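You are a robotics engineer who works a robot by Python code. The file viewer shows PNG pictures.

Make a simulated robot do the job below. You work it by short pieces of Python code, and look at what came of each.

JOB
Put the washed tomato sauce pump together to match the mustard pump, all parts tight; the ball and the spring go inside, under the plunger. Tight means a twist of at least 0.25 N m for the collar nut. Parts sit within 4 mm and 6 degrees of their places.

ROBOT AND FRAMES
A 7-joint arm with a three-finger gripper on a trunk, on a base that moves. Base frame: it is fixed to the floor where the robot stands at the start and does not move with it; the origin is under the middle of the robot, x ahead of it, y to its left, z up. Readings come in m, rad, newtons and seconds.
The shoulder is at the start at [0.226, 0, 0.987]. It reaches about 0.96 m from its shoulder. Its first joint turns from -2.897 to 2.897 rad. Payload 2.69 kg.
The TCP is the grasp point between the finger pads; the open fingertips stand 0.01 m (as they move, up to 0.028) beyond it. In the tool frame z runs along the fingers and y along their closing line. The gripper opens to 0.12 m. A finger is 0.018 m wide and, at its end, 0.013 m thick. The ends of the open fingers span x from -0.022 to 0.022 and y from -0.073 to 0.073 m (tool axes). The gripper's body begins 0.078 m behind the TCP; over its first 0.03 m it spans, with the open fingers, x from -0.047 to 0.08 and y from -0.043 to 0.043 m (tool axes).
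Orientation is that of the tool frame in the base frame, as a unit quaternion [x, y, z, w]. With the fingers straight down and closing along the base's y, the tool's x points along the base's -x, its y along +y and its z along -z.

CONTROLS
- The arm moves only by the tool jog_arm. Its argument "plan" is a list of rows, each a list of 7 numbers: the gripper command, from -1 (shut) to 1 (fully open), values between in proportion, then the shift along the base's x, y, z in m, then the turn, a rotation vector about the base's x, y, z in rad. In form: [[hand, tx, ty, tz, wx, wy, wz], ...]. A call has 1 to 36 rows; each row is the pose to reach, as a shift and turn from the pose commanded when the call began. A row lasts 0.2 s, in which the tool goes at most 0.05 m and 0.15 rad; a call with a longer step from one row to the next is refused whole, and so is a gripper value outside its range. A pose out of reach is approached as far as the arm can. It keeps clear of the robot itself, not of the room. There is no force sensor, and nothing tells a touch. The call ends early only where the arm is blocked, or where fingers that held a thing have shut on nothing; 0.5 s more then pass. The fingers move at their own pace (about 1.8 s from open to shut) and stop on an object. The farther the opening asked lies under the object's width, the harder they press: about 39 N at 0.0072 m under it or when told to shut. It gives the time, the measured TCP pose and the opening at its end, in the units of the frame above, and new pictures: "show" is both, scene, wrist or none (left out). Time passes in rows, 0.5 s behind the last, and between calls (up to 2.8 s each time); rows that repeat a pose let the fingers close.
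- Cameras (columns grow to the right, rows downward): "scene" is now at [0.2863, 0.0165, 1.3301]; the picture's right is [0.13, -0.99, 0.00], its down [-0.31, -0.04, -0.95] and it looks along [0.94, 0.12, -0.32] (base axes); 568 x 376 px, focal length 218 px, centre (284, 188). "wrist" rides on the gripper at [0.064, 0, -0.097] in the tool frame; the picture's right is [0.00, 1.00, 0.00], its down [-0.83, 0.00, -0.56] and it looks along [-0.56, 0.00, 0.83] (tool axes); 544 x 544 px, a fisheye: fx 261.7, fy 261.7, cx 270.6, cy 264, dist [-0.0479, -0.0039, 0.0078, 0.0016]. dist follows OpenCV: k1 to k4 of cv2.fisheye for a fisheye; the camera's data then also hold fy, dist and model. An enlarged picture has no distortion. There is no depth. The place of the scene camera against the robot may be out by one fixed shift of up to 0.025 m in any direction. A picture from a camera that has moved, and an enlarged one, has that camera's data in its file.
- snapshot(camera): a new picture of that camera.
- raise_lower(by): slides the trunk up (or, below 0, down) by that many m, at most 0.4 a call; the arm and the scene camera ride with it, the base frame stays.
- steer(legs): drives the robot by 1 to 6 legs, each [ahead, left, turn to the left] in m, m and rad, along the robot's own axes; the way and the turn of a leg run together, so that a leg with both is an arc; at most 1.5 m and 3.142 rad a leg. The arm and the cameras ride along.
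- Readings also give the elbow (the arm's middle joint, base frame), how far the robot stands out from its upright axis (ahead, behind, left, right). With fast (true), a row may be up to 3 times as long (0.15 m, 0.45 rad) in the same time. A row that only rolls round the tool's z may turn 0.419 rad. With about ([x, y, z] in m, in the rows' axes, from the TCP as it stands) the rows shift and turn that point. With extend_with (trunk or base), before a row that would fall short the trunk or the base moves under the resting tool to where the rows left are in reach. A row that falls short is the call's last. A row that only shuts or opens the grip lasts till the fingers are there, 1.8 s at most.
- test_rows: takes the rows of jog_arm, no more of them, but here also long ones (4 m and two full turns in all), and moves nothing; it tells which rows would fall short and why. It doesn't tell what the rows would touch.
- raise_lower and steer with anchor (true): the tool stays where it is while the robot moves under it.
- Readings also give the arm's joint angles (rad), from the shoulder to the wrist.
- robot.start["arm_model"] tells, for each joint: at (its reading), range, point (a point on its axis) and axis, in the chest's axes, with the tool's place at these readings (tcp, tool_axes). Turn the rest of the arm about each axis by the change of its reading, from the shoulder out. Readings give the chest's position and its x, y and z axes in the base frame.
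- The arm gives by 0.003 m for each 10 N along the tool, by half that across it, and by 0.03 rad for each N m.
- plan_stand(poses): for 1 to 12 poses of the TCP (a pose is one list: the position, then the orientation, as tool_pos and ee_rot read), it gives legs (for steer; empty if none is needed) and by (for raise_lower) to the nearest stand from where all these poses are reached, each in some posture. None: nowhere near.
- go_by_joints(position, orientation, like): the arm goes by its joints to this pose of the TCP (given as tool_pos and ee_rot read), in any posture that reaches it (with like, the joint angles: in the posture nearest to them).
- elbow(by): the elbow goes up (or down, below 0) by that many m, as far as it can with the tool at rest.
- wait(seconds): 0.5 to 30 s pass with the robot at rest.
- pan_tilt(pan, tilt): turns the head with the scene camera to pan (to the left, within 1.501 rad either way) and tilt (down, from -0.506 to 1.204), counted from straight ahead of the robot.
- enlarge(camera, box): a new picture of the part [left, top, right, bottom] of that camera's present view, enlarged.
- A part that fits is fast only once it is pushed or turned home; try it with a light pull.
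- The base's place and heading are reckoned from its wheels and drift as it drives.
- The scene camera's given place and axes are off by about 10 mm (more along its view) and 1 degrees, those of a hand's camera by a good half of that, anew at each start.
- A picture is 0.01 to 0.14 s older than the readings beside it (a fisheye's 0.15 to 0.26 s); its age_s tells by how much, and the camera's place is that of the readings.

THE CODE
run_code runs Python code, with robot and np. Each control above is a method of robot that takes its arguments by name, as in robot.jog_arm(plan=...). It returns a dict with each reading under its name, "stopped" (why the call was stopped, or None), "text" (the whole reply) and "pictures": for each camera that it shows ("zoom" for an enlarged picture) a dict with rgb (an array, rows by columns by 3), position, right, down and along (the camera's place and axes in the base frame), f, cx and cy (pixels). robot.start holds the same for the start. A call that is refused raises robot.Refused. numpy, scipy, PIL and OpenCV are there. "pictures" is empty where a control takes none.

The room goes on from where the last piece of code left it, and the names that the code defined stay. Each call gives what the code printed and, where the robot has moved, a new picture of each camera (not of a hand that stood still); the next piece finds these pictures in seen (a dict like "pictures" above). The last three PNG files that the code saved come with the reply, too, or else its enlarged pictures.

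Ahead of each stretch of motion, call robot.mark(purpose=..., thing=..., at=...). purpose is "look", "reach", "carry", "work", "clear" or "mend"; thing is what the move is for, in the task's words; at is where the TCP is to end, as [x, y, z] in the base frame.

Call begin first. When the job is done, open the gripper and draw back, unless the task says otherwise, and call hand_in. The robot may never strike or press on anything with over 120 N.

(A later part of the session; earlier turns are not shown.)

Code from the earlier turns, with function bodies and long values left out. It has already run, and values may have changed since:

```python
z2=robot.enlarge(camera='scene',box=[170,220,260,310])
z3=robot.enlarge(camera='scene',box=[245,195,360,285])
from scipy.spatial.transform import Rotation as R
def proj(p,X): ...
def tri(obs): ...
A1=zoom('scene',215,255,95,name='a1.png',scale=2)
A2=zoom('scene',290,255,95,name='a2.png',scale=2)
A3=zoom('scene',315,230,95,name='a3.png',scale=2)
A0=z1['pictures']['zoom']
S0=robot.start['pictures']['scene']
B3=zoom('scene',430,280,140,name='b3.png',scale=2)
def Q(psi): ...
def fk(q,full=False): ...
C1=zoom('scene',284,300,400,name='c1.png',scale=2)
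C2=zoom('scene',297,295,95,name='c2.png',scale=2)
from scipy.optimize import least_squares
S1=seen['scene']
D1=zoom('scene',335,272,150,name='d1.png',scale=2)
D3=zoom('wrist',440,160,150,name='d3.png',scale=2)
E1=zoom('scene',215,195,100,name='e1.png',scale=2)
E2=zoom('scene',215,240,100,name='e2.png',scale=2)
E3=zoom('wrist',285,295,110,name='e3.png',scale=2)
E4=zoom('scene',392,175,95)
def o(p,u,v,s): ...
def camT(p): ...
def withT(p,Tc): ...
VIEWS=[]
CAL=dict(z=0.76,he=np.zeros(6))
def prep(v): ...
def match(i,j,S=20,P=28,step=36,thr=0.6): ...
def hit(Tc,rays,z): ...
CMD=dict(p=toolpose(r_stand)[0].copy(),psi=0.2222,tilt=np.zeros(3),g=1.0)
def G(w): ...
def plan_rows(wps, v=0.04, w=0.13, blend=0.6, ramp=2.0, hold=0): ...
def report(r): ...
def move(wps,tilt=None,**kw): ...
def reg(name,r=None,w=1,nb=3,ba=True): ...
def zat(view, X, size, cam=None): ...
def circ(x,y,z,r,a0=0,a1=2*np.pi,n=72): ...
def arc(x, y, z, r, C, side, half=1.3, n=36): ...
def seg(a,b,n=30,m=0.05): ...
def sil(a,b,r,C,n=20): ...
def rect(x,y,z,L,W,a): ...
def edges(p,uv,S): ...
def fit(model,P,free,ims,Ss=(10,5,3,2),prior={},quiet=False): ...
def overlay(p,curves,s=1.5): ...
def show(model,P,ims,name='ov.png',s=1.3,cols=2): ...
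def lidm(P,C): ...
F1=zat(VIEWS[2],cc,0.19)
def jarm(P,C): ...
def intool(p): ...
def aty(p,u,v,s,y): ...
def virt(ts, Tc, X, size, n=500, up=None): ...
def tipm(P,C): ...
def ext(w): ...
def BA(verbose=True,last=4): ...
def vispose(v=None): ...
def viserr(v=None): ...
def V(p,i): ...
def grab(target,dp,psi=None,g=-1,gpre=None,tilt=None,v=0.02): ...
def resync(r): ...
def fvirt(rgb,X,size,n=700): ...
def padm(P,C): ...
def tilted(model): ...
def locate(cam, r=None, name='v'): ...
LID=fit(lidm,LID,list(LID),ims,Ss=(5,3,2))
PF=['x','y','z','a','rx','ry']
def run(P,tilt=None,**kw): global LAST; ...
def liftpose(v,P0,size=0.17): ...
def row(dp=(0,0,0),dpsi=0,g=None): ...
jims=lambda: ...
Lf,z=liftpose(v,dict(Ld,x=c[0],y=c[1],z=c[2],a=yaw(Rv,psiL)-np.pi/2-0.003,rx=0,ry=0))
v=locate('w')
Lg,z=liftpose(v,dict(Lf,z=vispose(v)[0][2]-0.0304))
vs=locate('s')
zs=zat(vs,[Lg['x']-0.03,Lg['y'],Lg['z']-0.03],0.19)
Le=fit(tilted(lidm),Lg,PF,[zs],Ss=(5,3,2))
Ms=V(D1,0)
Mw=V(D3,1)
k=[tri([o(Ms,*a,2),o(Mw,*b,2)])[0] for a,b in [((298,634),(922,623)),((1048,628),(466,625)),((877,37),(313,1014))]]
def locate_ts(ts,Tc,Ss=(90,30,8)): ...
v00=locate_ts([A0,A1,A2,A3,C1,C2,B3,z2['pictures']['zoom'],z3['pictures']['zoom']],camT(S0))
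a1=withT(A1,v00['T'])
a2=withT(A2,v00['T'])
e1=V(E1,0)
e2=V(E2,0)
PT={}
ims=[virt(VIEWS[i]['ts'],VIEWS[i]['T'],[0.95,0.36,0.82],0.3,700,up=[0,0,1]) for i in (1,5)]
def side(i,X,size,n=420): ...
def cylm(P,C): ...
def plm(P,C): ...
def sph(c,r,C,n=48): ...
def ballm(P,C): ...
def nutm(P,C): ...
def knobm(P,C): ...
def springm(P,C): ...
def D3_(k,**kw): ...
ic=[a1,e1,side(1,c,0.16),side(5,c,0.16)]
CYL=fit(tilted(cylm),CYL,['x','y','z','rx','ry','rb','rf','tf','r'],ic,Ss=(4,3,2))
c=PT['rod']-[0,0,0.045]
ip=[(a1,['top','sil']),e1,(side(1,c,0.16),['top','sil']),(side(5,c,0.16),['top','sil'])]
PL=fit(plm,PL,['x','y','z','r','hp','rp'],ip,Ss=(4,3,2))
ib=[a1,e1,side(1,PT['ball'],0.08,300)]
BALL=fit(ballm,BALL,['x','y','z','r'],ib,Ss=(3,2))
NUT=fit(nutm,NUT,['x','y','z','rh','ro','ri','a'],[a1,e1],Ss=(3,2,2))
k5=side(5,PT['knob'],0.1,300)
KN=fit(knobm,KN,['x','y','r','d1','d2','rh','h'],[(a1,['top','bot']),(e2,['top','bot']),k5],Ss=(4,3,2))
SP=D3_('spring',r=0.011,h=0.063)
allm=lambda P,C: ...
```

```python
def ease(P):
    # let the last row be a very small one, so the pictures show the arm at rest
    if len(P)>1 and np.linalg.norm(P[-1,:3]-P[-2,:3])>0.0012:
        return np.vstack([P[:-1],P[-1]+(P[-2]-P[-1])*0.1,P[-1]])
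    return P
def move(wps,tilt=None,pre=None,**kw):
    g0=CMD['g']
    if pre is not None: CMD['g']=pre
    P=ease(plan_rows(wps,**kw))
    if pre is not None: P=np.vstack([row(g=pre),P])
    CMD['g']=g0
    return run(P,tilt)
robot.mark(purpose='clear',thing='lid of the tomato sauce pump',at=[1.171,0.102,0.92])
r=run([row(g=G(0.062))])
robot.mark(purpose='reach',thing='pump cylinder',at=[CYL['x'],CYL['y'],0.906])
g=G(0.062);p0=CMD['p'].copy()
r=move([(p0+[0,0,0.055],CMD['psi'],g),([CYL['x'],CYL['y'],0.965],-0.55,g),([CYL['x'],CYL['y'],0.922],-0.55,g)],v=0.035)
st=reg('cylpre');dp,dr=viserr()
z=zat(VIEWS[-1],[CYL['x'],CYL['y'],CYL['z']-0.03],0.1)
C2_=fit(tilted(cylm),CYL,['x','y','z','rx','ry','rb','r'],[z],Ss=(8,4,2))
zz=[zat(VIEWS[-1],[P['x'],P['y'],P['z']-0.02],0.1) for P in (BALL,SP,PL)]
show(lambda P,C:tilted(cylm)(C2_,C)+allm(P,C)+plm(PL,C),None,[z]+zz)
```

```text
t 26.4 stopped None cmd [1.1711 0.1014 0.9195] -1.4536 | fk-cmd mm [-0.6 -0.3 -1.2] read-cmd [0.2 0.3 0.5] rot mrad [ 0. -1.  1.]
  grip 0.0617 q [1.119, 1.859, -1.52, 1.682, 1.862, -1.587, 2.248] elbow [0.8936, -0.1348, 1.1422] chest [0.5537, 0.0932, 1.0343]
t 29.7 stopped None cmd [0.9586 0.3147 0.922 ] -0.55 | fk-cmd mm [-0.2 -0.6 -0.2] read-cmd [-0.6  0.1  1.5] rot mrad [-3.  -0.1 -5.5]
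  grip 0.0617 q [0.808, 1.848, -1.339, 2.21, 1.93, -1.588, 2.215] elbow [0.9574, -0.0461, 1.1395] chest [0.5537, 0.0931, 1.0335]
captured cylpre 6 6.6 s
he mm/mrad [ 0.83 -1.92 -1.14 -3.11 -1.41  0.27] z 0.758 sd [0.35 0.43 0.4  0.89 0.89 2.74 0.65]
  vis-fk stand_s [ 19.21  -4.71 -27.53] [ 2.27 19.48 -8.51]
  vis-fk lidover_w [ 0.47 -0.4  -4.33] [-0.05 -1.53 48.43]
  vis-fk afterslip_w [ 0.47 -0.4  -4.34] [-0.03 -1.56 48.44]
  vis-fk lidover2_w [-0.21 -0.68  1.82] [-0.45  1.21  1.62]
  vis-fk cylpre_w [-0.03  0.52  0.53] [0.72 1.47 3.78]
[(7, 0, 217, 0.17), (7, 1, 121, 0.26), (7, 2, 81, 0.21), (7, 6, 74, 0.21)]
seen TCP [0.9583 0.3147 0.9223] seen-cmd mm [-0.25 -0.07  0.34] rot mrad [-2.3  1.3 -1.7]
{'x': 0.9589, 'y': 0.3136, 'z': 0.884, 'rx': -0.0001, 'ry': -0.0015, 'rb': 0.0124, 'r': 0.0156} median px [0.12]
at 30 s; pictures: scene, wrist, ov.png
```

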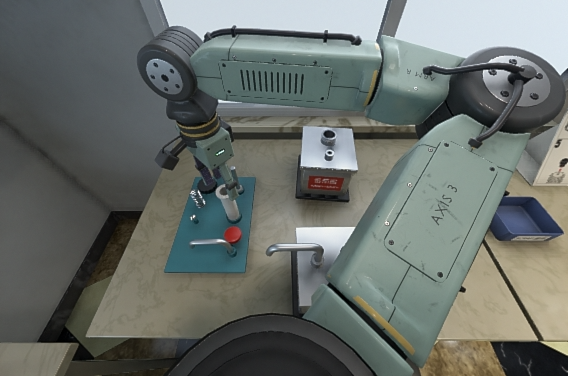

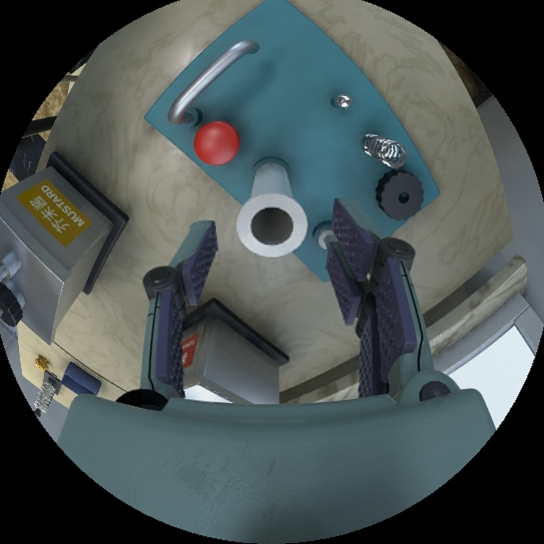

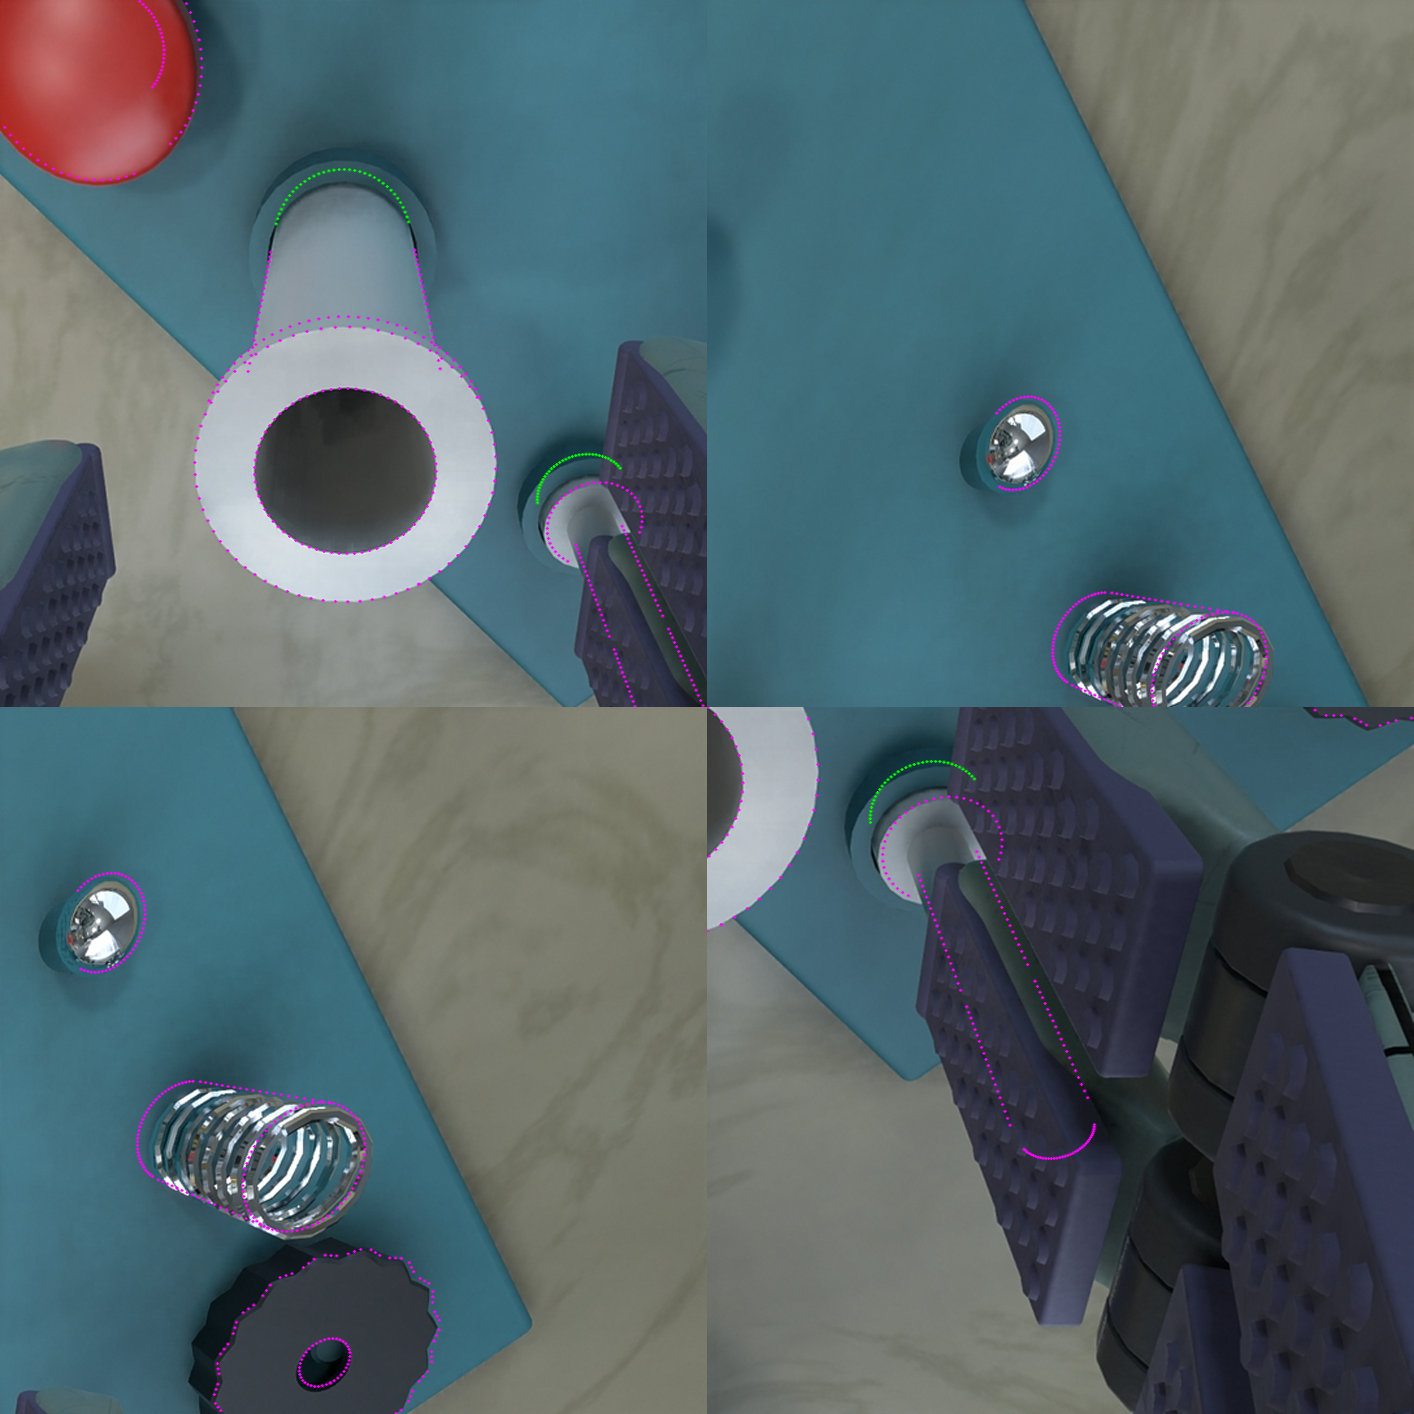

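```python
v00=locate_ts(v00['ts'],v00['T'],Ss=(12,6));a1=withT(A1,v00['T']);a2=withT(A2,v00['T']);e1=V(E1,0);e2=V(E2,0);Ms=V(D1,0);Mw=V(D3,1)
LID=fit(lidm,LID,list(LID),[V(E4,0),V(E3,1),V(F1,2)],Ss=(6,3,2))
c=PT['cyl']-[0,0,0.055];ic=[a1,e1,side(1,c,0.16),side(5,c,0.16),z]
CYL=fit(tilted(cylm),C2_,['x','y','z','rx','ry','rb','rf','tf','r'],ic,Ss=(4,3,2))
c=PT['rod']-[0,0,0.045];ip=[(a1,['top','sil']),e1,(side(1,c,0.16),['top','sil']),(side(5,c,0.16),['top','sil'])]
PL=fit(plm,dict(PL,y=PL['y']-0.001),['x','y','z','r','hp','rp'],ip,Ss=(4,3,2))
BALL=fit(ballm,dict(BALL,y=BALL['y']-0.0012),['x','y','z','r'],[a1,e1,side(1,PT['ball'],0.08,300),zz[0]],Ss=(4,3,2))
zn=zat(VIEWS[-1],[NUT['x'],NUT['y'],NUT['z']],0.07);zk=zat(VIEWS[-1],[KN['x'],KN['y'],KN['z']],0.07);zsp=zat(VIEWS[-1],[0.85,0.31,0.81],0.12)
NUT=fit(nutm,dict(NUT,x=NUT['x']+0.001,y=NUT['y']-0.001),['x','y','z','rh','ro','ri','a'],[a1,e1,zn],Ss=(4,3,2,2))
k5=side(5,PT['knob'],0.1,300);KN=fit(knobm,dict(KN,z=0.7935,d1=0.002,d2=0.014,h=0.0285,y=KN['y']-0.001),['x','y','r','d1','d2','rh','h'],[(a1,['top','bot']),(e2,['top','bot']),k5,(zk,['top','bot'])],Ss=(4,3,2))
show(allm,None,[zn,zk,zz[0],zsp,k5,side(5,[SP['x'],SP['y'],0.8],0.1,400)],cols=3,s=1.2)
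vs=locate('s');ps_=withT(S1,vs['T'])
def armpts(r):
    tp,Rt,pts=fk(r['joint angles'],True);Rc=R.from_rotvec([0,0,0.2225]).as_matrix();return pts@Rc.T+r['chest position']
pts=armpts(LAST);ax=np.cross(pts[3]-pts[1],pts[5]-pts[3]);ax/=np.linalg.norm(ax);print(pts,ax)
for h in (0.03,0.045,0.06,0.075): print(h,proj(ps_,pts[3]+ax*h))
LS=dict(Lg);LS.update({k:LID[k] for k in LID if k not in 'xyza'})
zl=zat(vs,[1.15,0.1,0.89],0.14);LS=fit(tilted(lidm),LS,PF,[zl],Ss=(5,3,2))
zneck=zat(vs,[1.145,0.1,0.905],0.09)
```

```text
located 397 rms mm 0.18 shift [ 1.5 -0.7 -0.4]
{'x': 1.1917, 'y': -0.1093, 'z': 0.7717, 'a': -0.1625, 'L': 0.1576, 'W': 0.1375, 'off': 0.02, 'lat': 0.0001, 'slat': 0.0, 'so': 0.0649, 'nh': 0.0223, 'sh': 0.0183, 'nri': 0.0159, 'nro': 0.0204, 'sri': 0.0061, 'sro': 0.0109} median px [0.15, 0.11, 0.11]
{'x': 0.9586, 'y': 0.3138, 'z': 0.8849, 'rx': -0.0, 'ry': -0.0006, 'rb': 0.0123, 'rf': 0.0204, 'tf': 0.0041, 'r': 0.0155} median px [0.12, 0.12, 0.13, 0.22, 0.24]
{'x': 1.0465, 'y': 0.3324, 'z': 0.8655, 'r': 0.0059, 'hp': 0.0856, 'rp': 0.0117} median px [0.12, 0.07, 0.17, 0.95]
{'x': 0.9232, 'y': 0.4081, 'z': 0.7889, 'r': 0.0077} median px [1.13, 0.5, 0.54, 0.53]
{'x': 1.0394, 'y': 0.4264, 'z': 0.7832, 'rh': 0.0063, 'ro': 0.0281, 'ri': 0.0261, 'a': 0.1961} median px [0.38, 0.21, 0.23]
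{'x': 0.9004, 'y': 0.2929, 'r': 0.0206, 'd1': 0.0018, 'd2': 0.012, 'rh': 0.0108, 'h': 0.0276} median px [0.25, 0.79, 0.18, 0.24]
located s 244 rms mm 0.1 shift [ 0.1 -0.   1.2]
[[ 0.6512  0.1152  1.1335]
 [ 0.6512  0.1152  1.0335]
 [ 0.7378  0.0577  1.063 ]
 [ 0.9569 -0.0463  1.1398]
 [ 0.9796  0.0711  1.1538]
 [ 0.9579  0.315   1.1573]
 [ 0.958   0.3148  1.0873]] [-0.3489 -0.0444  0.9361]
0.03 [503.3862  90.9062]
0.045 [518.6177  79.1297]
0.06 [536.2207  65.5196]
0.075 [556.7958  49.6115]
{'x': 1.1711, 'y': 0.1016, 'z': 0.8909, 'a': -3.0233, 'rx': -0.0012, 'ry': 0.0003} median px [0.23]
at 30 s; pictures: ov.png
```

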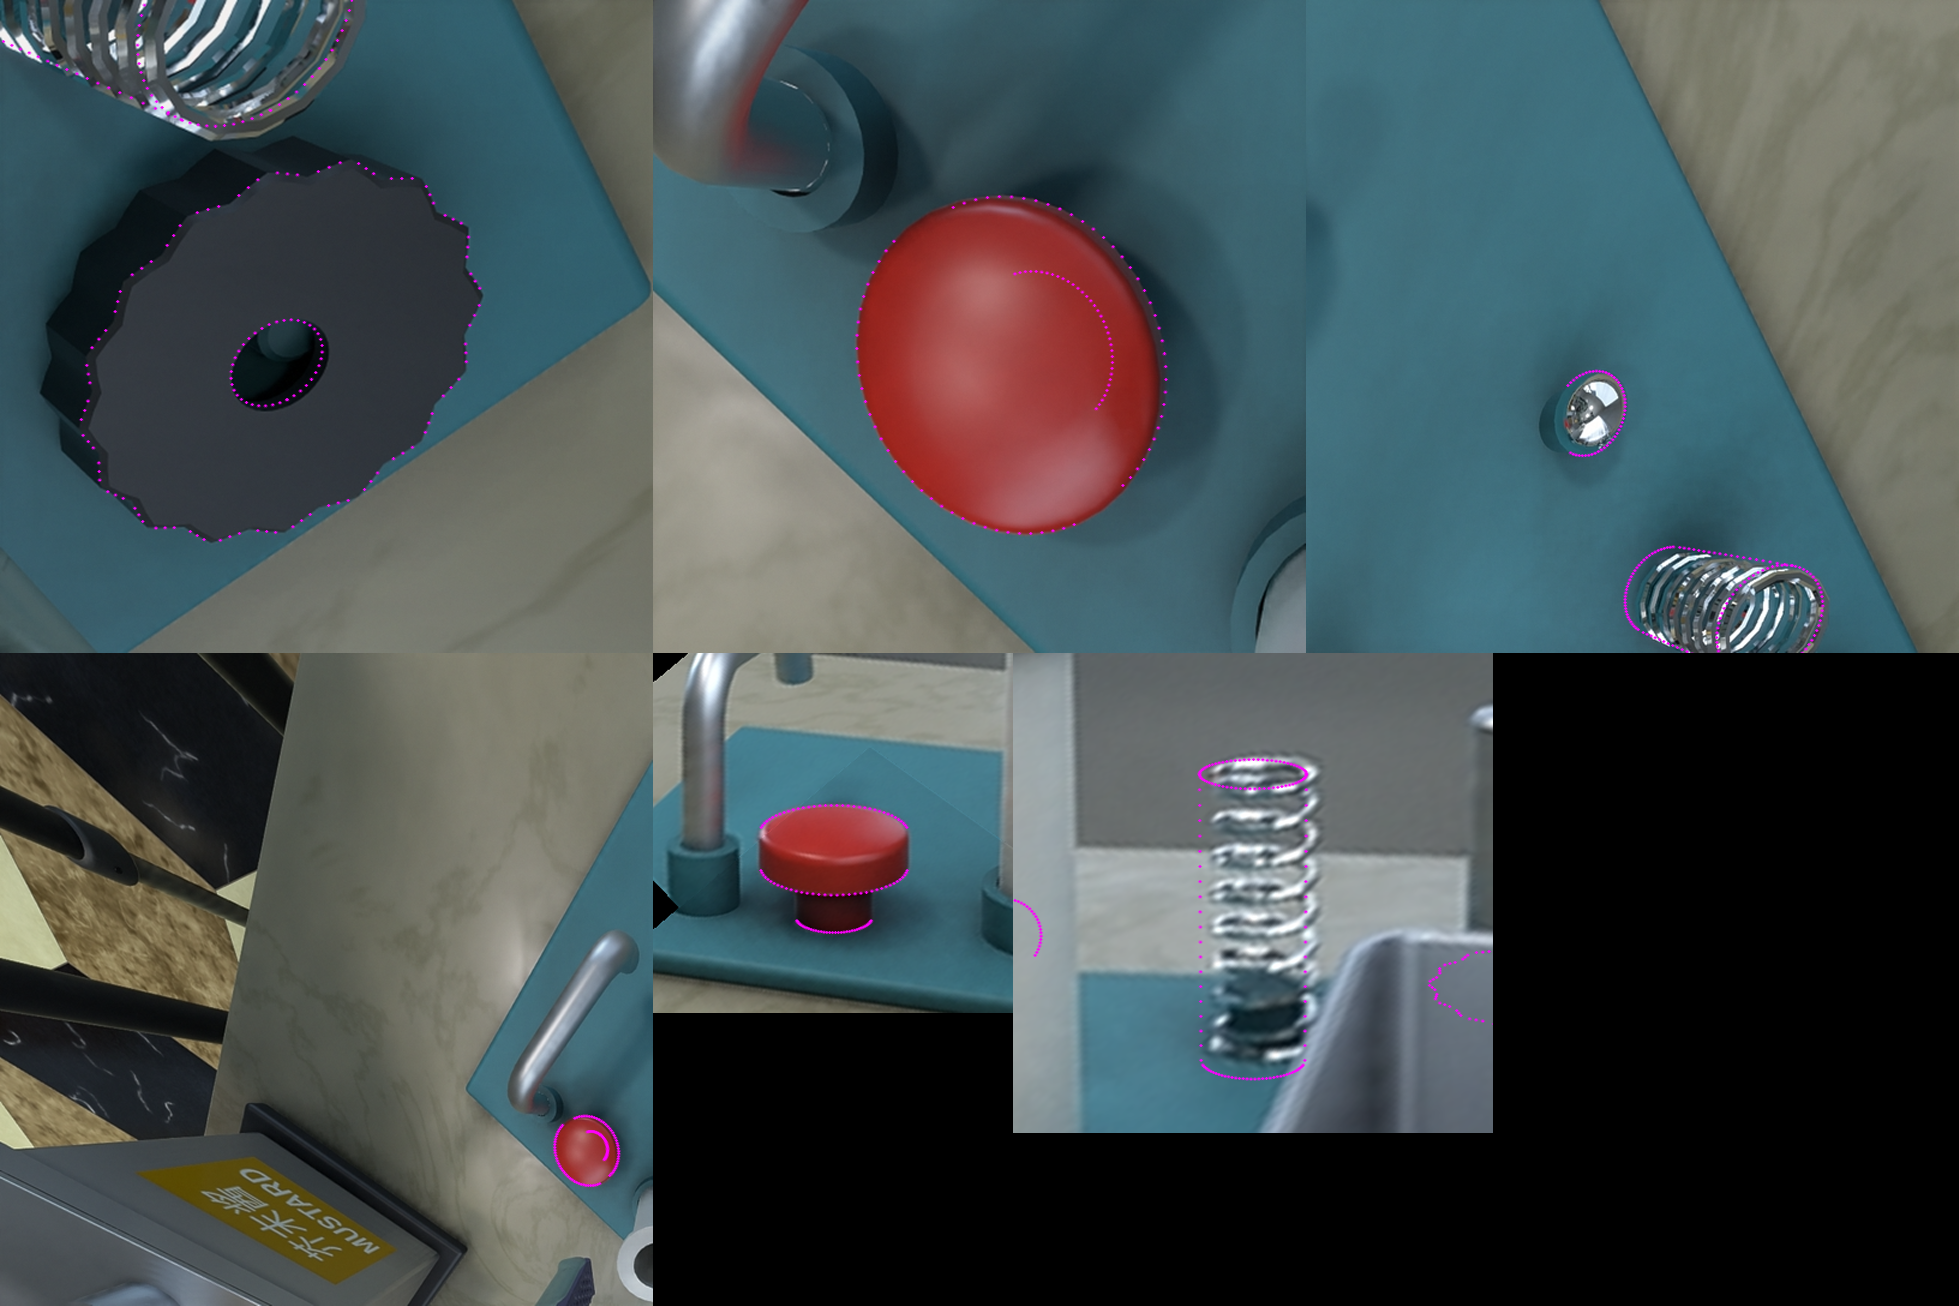

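```python
def ytool(psi): return np.array([-np.sin(psi),np.cos(psi),0])
dp,dr=viserr(VIEWS[-1])
tg=np.array([0.9588,0.3137,0.9058])-0.0006*ytool(CMD['psi'])
robot.mark(purpose='reach',thing='pump cylinder',at=list(tg))
r=grab(tg,dp,gpre=G(0.054),v=0.01)
def held(model,P0,v,X,size,free=('x','y','z','rx','ry'),tags=None,Ss=(10,5,3,2)):
    z=zat(v,X,size);Pn=fit(tilted(model),P0,list(free),[(z,tags)],Ss=Ss)
    p,Rv=vispose(v);up=R.from_rotvec([Pn['rx'],Pn['ry'],0]).apply([0,0,1])
    Pn['_t']=Rv.T@(np.array([Pn['x'],Pn['y'],Pn['z']])-p);Pn['_u']=Rv.T@up
    print('in tool mm',(Pn['_t']*1000).round(2),'axis mrad',(Pn['_u']*1000).round(1));return Pn,z
def ride(P,v):
    p,Rv=vispose(v);c=p+Rv@P['_t'];u=Rv@P['_u'];return dict(P,x=c[0],y=c[1],z=c[2],rx=-u[1],ry=u[0])
def xyz(P,d=0): return np.array([P['x'],P['y'],P['z']])-d*R.from_rotvec([P.get('rx',0),P.get('ry',0),0]).apply([0,0,1])
v=locate('w');viserr(v);CH1,z=held(cylm,CYL,v,xyz(CYL,0.03),0.1);show(lambda P,C:tilted(cylm)(P,C),CH1,[z],s=1.6)
```

```text
seen TCP [0.9583 0.3147 0.9223] seen-cmd mm [-0.25 -0.07  0.34] rot mrad [-2.3  1.3 -1.7]
t 31.8 stopped None cmd [0.9587 0.3133 0.9055] -0.55 | fk-cmd mm [-0.4 -0.1 -1. ] read-cmd [0.2 1.2 1. ] rot mrad [-1.7  0.2 -5.8]
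  grip 0.0391 q [0.812, 1.838, -1.381, 2.229, 1.897, -1.555, 2.218] elbow [0.959, -0.0472, 1.1369] chest [0.5538, 0.0931, 1.0338]
located w 853 rms mm 0.18 shift [ 0.1 -0.5  0.8]
seen TCP [0.9586 0.3129 0.9052] seen-cmd mm [-0.18 -0.34 -0.26] rot mrad [-0.5  0.5 -2.9]
{'x': 0.9587, 'y': 0.3139, 'z': 0.8847, 'rx': -0.0021, 'ry': -0.0015} median px [0.22]
in tool mm [ 0.41  0.92 20.49] axis mrad [    2.5     0.4 -1000. ]
at 32 s; pictures: scene, wrist, ov.png
```

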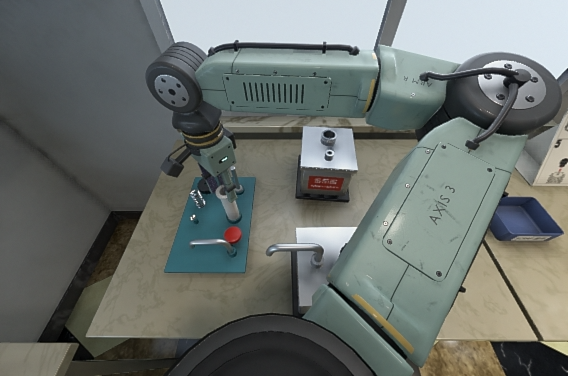

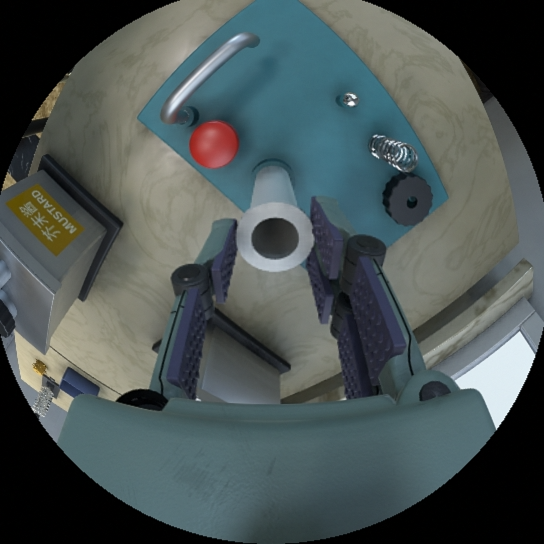

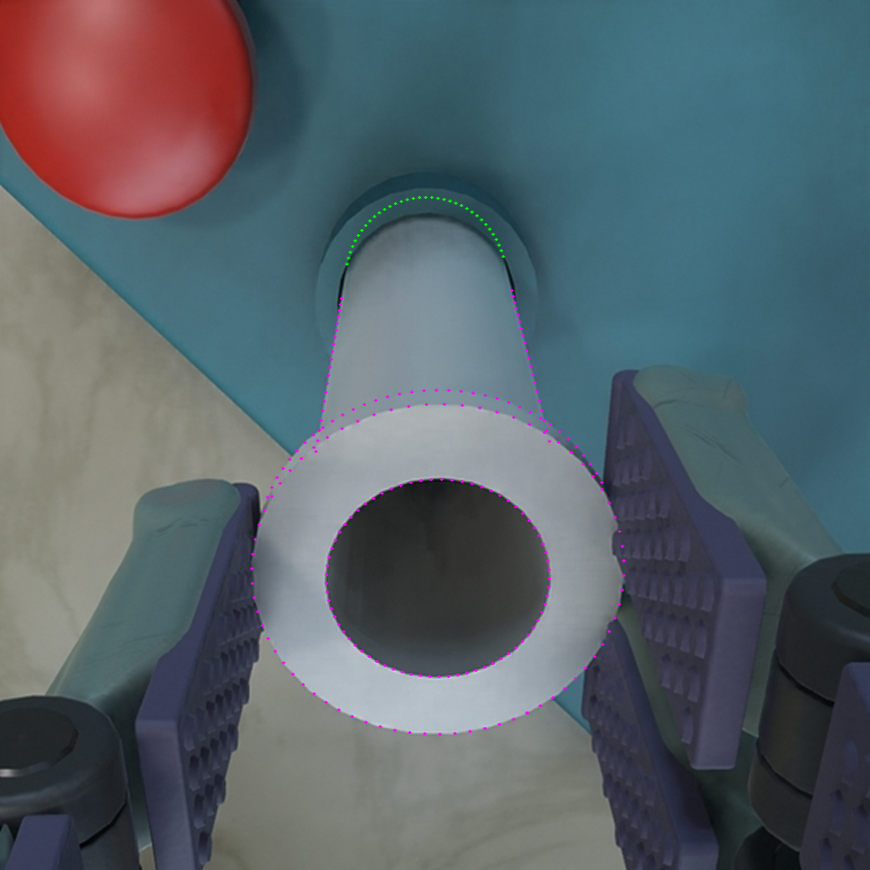

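```python
def carry(lift,wps,**kw):
    # gentle first rows straight up, then the flowing path
    p0=CMD['p'].copy();first=[row((0,0,d)) for d in lift]
    CMD['p']=p0+[0,0,lift[-1]]
    try: P=ease(plan_rows(wps,**kw))
    finally: CMD['p']=p0
    return run(np.vstack(first+[P]))
psJ=-1.42
nk=np.array([LS['x'],LS['y'],0])-0.0009*ytool(psJ)
robot.mark(purpose='carry',thing='pump cylinder',at=[nk[0],nk[1],0.942])
p0=CMD['p'].copy();mid=(p0+nk)/2
r=carry([0.002,0.007],[(p0+[0,0,0.06],CMD['psi'],-1),([mid[0],mid[1],1.075],-0.98,-1),([nk[0],nk[1],1.078],psJ,-1),([nk[0],nk[1],1.060],psJ,-1)],v=0.024,w=0.1)
v=locate('w');dp,dr=viserr(v);vs=locate('s')
P0=ride(CH1,v);CH2,z=held(cylm,P0,v,xyz(P0,0.03),0.1)
zb=zat(v,xyz(CH2,0.125),0.06);zs=zat(vs,xyz(CH2,0.07),0.17);zs2=zat(vs,xyz(CH2,0.12),0.08)
both=lambda P,C:tilted(cylm)(P,C)+tilted(lidm)(LS,C)
show(both,dict(CH2,h=0.119),[z,zb,zs,zs2],s=1.5);show(None,None,[zb,zs2],'raw.png',s=1.5)
```

```text
t 36.5 stopped None cmd [1.1703 0.1015 1.06  ] -1.42 | fk-cmd mm [-0.9 -0.1 -0.8] read-cmd [-0.7 -0.8  0.2] rot mrad [-2.5  0.7 -0.4]
  grip 0.0391 q [1.061, 1.965, -1.302, 1.477, 1.953, -1.857, 2.168] elbow [0.8972, -0.1077, 1.1817] chest [0.5534, 0.0944, 1.0354]
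located w 901 rms mm 0.17 shift [ 0.5 -0.3  0.6]
seen TCP [1.1701 0.1013 1.0597] seen-cmd mm [-0.17 -0.17 -0.34] rot mrad [-0.3  0.3  2.7]
located s 394 rms mm 0.11 shift [0.  0.1 0.4]
{'x': 1.1709, 'y': 0.1019, 'z': 1.0391, 'rx': -0.005, 'ry': -0.0002} median px [0.23]
in tool mm [ 0.4   0.93 20.54] axis mrad [    4.7     0.3 -1000. ]
at 37 s; pictures: scene, wrist, ov.png, raw.png
```

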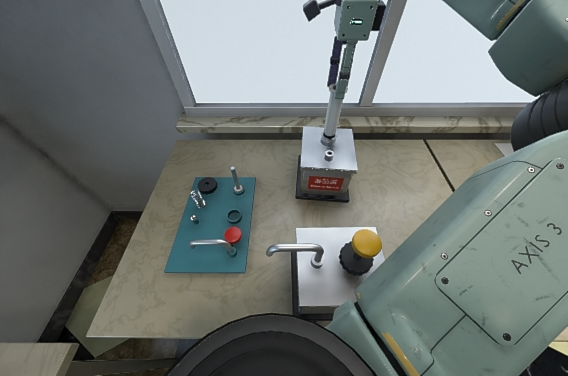

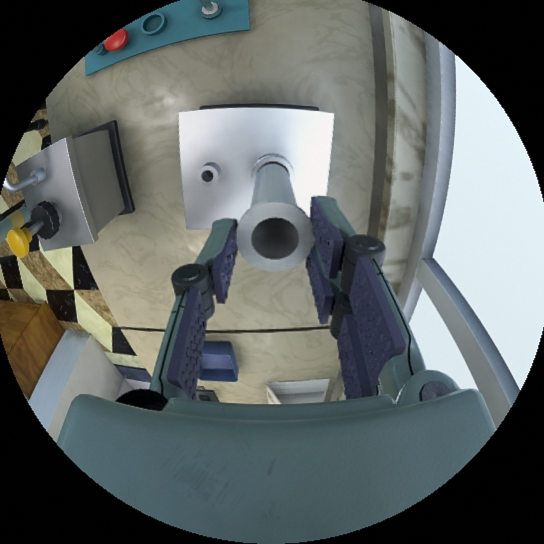

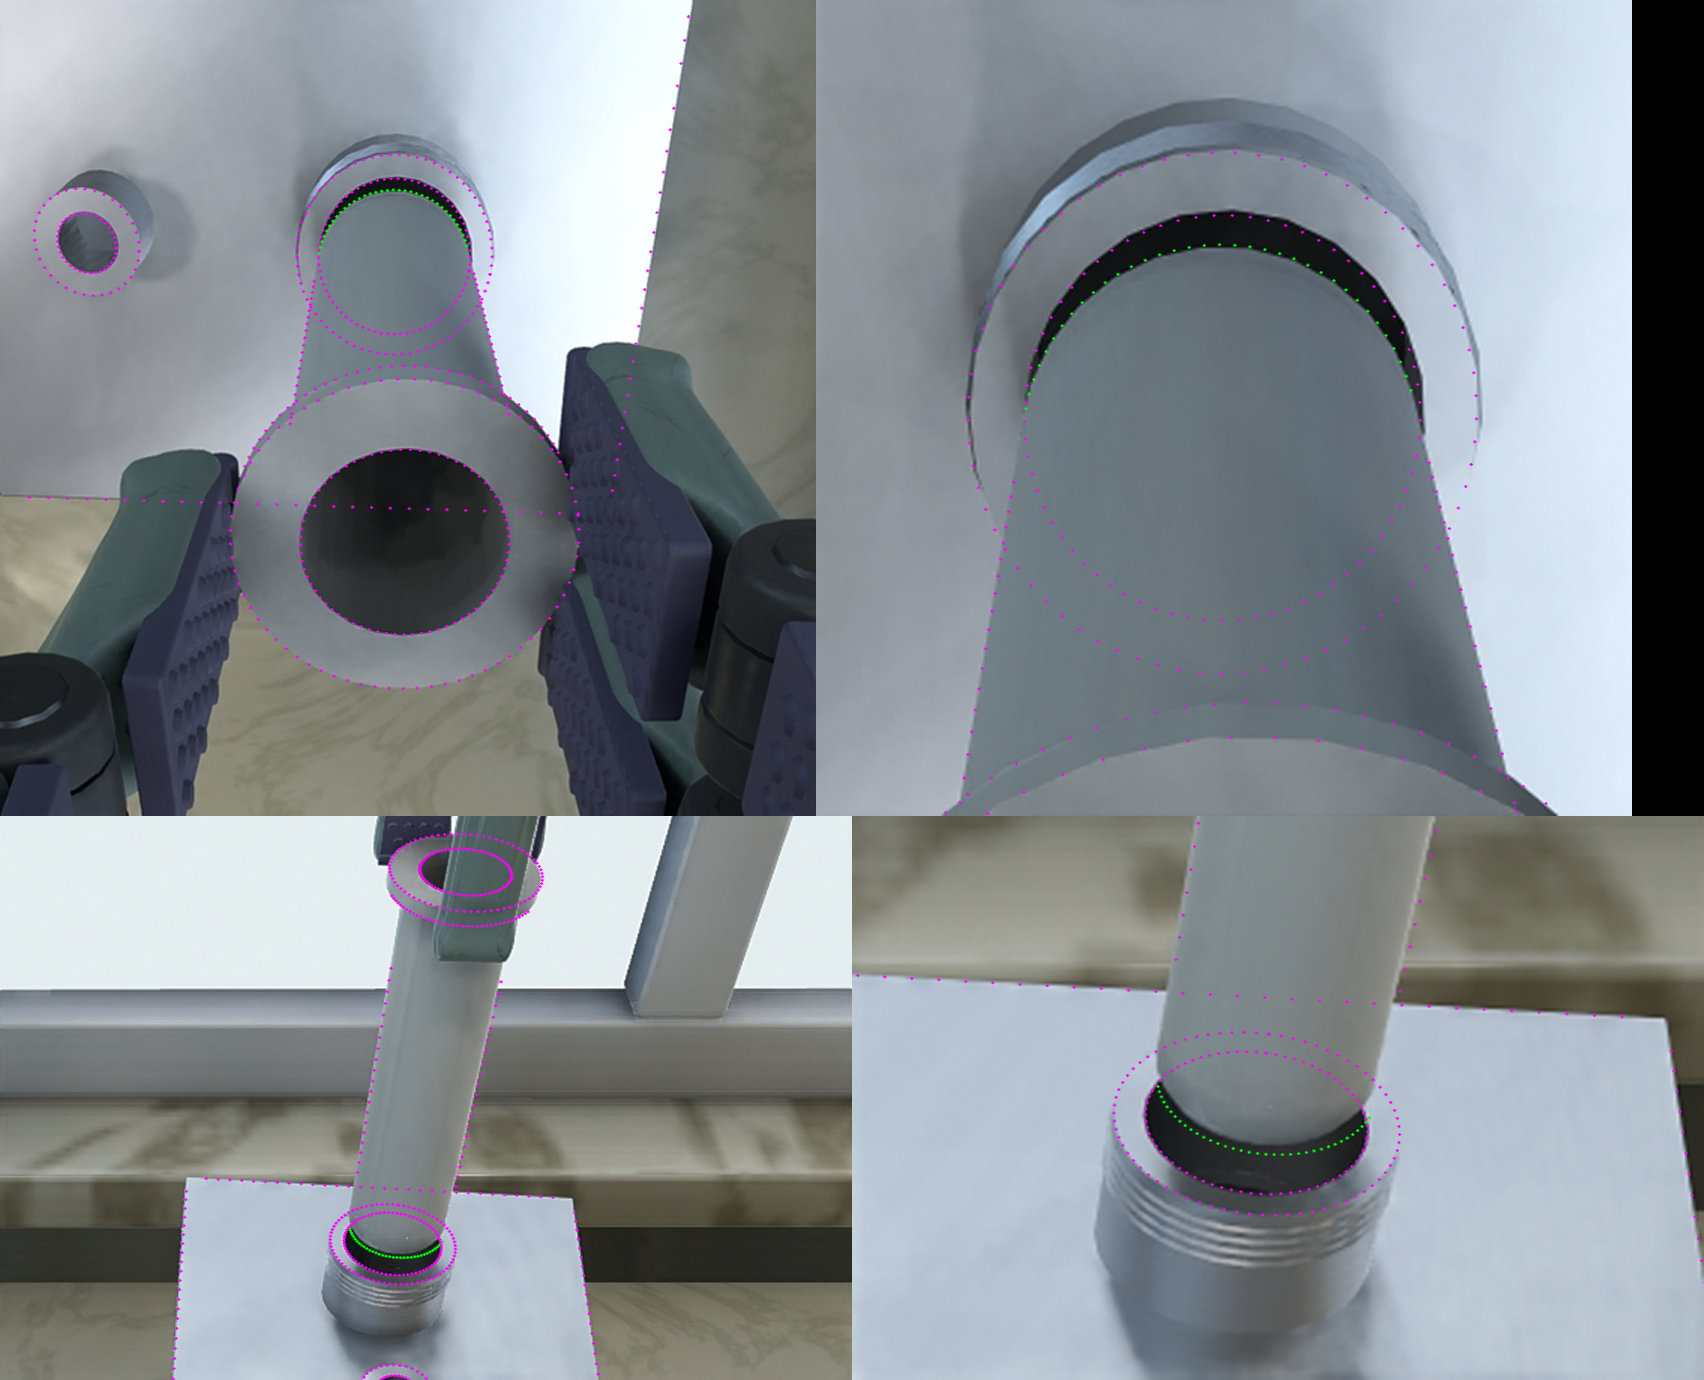

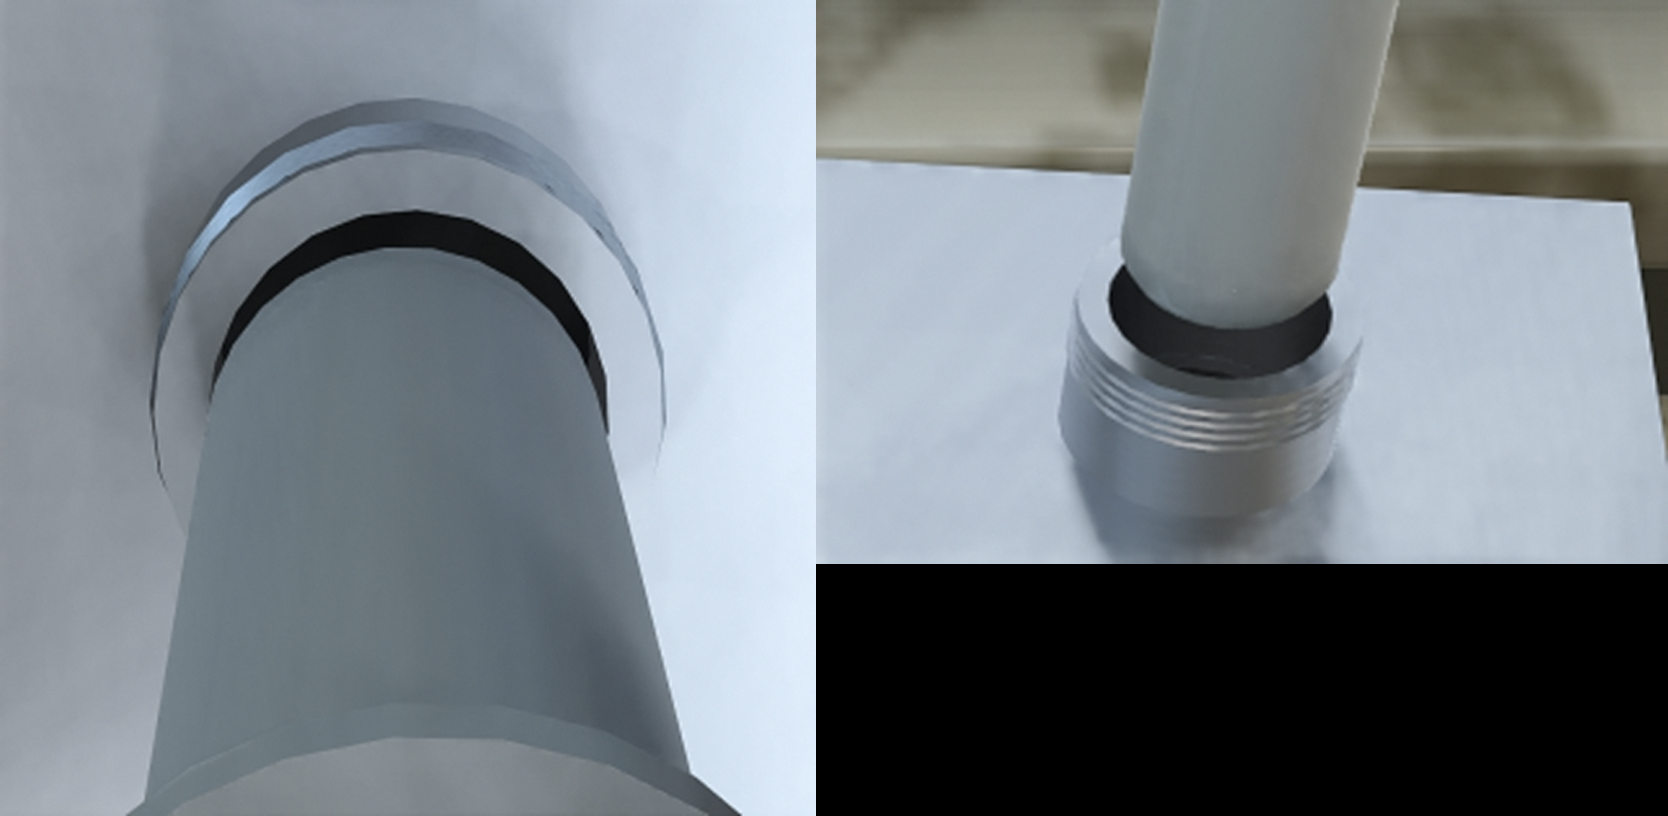

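```python
p0=CMD['p'].copy()
r=move([(p0+[0.0003,0.0003,-0.005],psJ,-1),(p0+[0.0003,0.0003,-0.019],psJ,-1)],v=0.006)
v=locate('w');dp,dr=viserr(v)
P0=ride(CH2,v);CH3,z=held(cylm,P0,v,xyz(P0,0.03),0.1)
zs2=zat(vs,[LS['x'],LS['y'],0.92],0.08)
zl=zat(v,[1.15,0.1,0.89],0.17);Lw=fit(tilted(lidm),LS,PF,[(zl,['e0','e1','e2','e3','si'])],Ss=(4,3,2))
show(both,dict(CH3,h=0.119),[z,zs2],s=1.5)
```

```text
t 38.0 stopped None cmd [1.1706 0.1018 1.041 ] -1.42 | fk-cmd mm [-0.5 -1.  -0.9] read-cmd [-0.2 -0.7  0.8] rot mrad [-2.5  1.6 -1.7]
  grip 0.0391 q [1.07, 1.936, -1.316, 1.511, 1.932, -1.833, 2.18] elbow [0.9, -0.1117, 1.1719] chest [0.5534, 0.0944, 1.0354]
located w 932 rms mm 0.17 shift [-0.2  0.7  1.7]
seen TCP [1.1702 0.1016 1.0417] seen-cmd mm [-0.31 -0.18  0.7 ] rot mrad [-1.1  0.4  1.5]
{'x': 1.1711, 'y': 0.1021, 'z': 1.0212, 'rx': -0.0051, 'ry': 0.0001} median px [0.25]
in tool mm [ 0.42  0.95 20.51] axis mrad [    4.      0.2 -1000. ]
{'x': 1.1715, 'y': 0.1019, 'z': 0.8908, 'a': -3.0213, 'rx': -0.0035, 'ry': -0.0035} median px [0.27]
at 38 s; pictures: scene, wrist, ov.png
```

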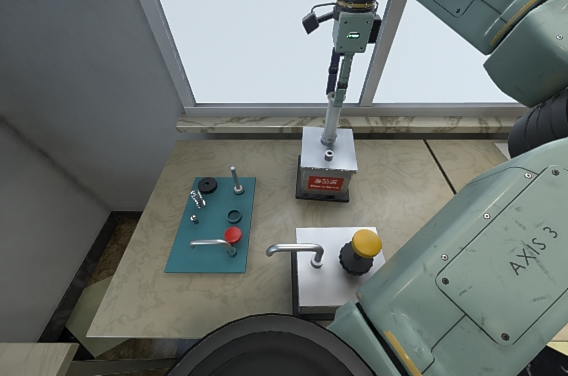

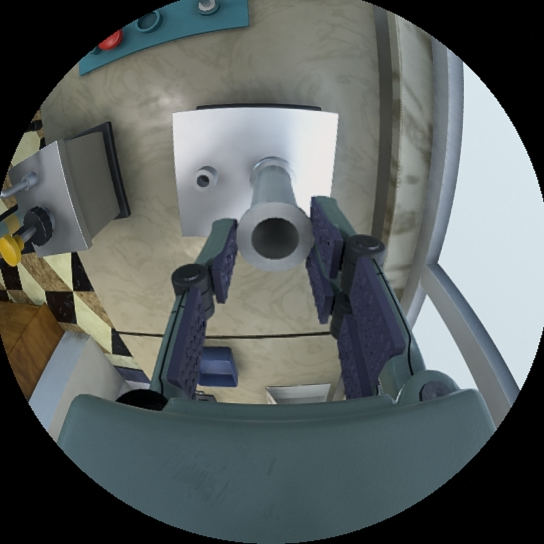

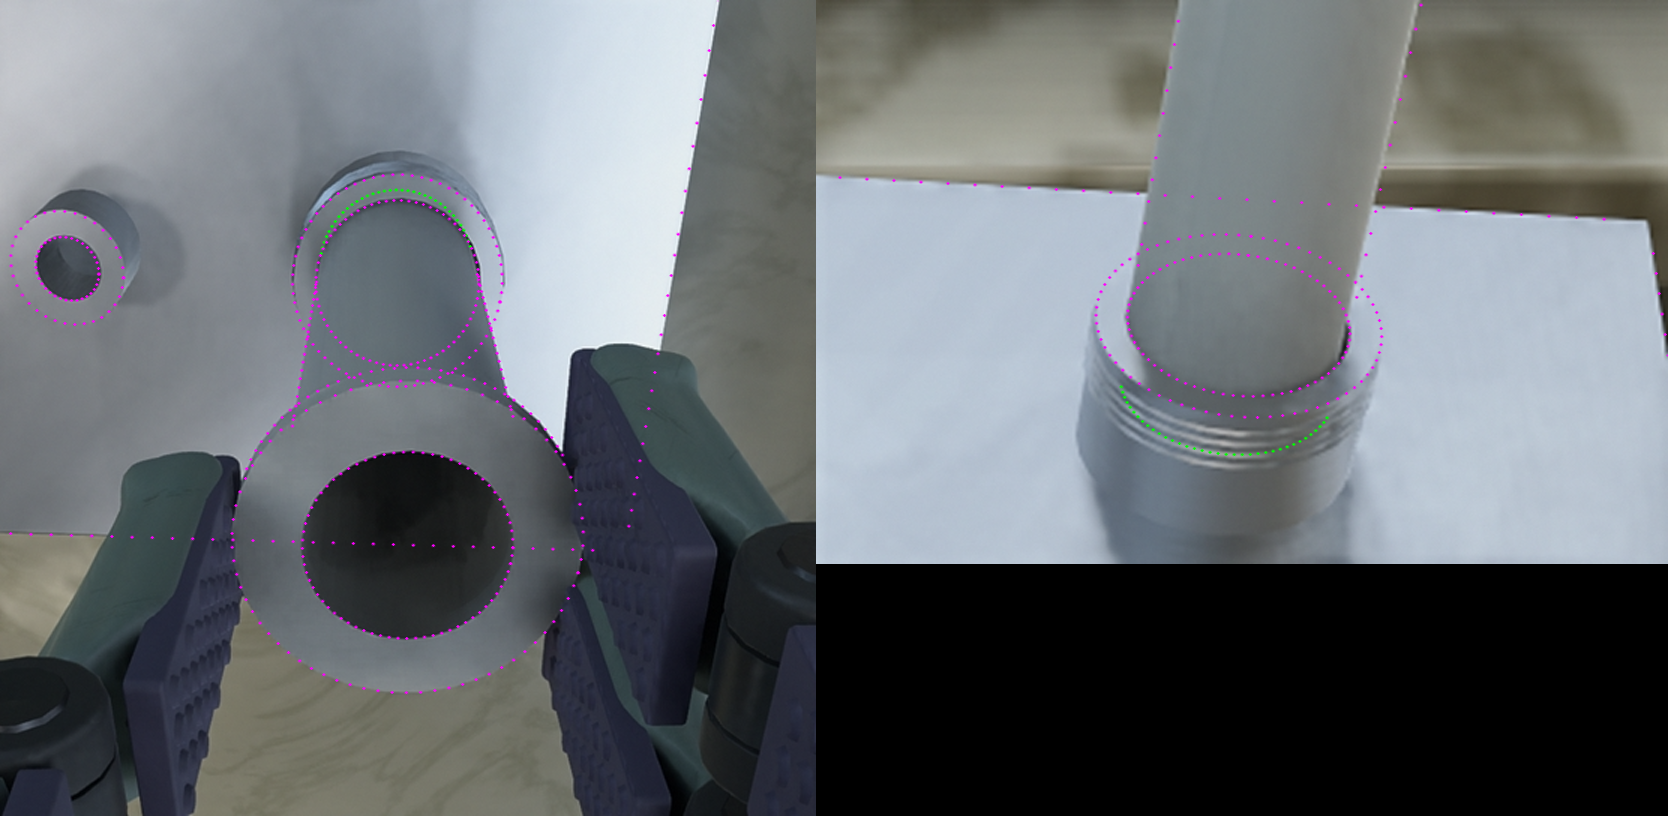

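```python
p0=CMD['p'].copy()
r=move([([p0[0]+0.0002,p0[1]-0.0002,0.942],psJ,-1)],v=0.012)
v=locate('w');dp,dr=viserr(v)
P0=ride(CH3,v);CH4,z=held(cylm,P0,v,xyz(P0,0.01),0.1,free='xyz',tags=['bore','fl'])
vs=locate('s');zs2=zat(vs,[LS['x'],LS['y'],0.92],0.08)
show(both,dict(CH4,h=0.119),[z,zs2],s=1.5)
```

```text
t 40.7 stopped None cmd [1.1708 0.1016 0.942 ] -1.42 | fk-cmd mm [-0.4 -0.4  1. ] read-cmd [0.2 0.2 0.6] rot mrad [-1.4  0.9 -2.1]
  grip 0.0391 q [1.108, 1.824, -1.433, 1.656, 1.836, -1.684, 2.225] elbow [0.8991, -0.1316, 1.1305] chest [0.5534, 0.0929, 1.0347]
located w 837 rms mm 0.17 shift [-0.2  0.7 -0.8]
seen TCP [1.1705 0.1019 0.9422] seen-cmd mm [-0.29  0.31  0.19] rot mrad [-1.5 -0.3  1.7]
{'x': 1.1713, 'y': 0.1024, 'z': 0.9217} median px [0.24]
in tool mm [ 0.42  0.93 20.53] axis mrad [    4.      0.2 -1000. ]
located s 421 rms mm 0.09 shift [-0.  -0.1 -0.4]
at 41 s; pictures: scene, wrist, ov.png
```

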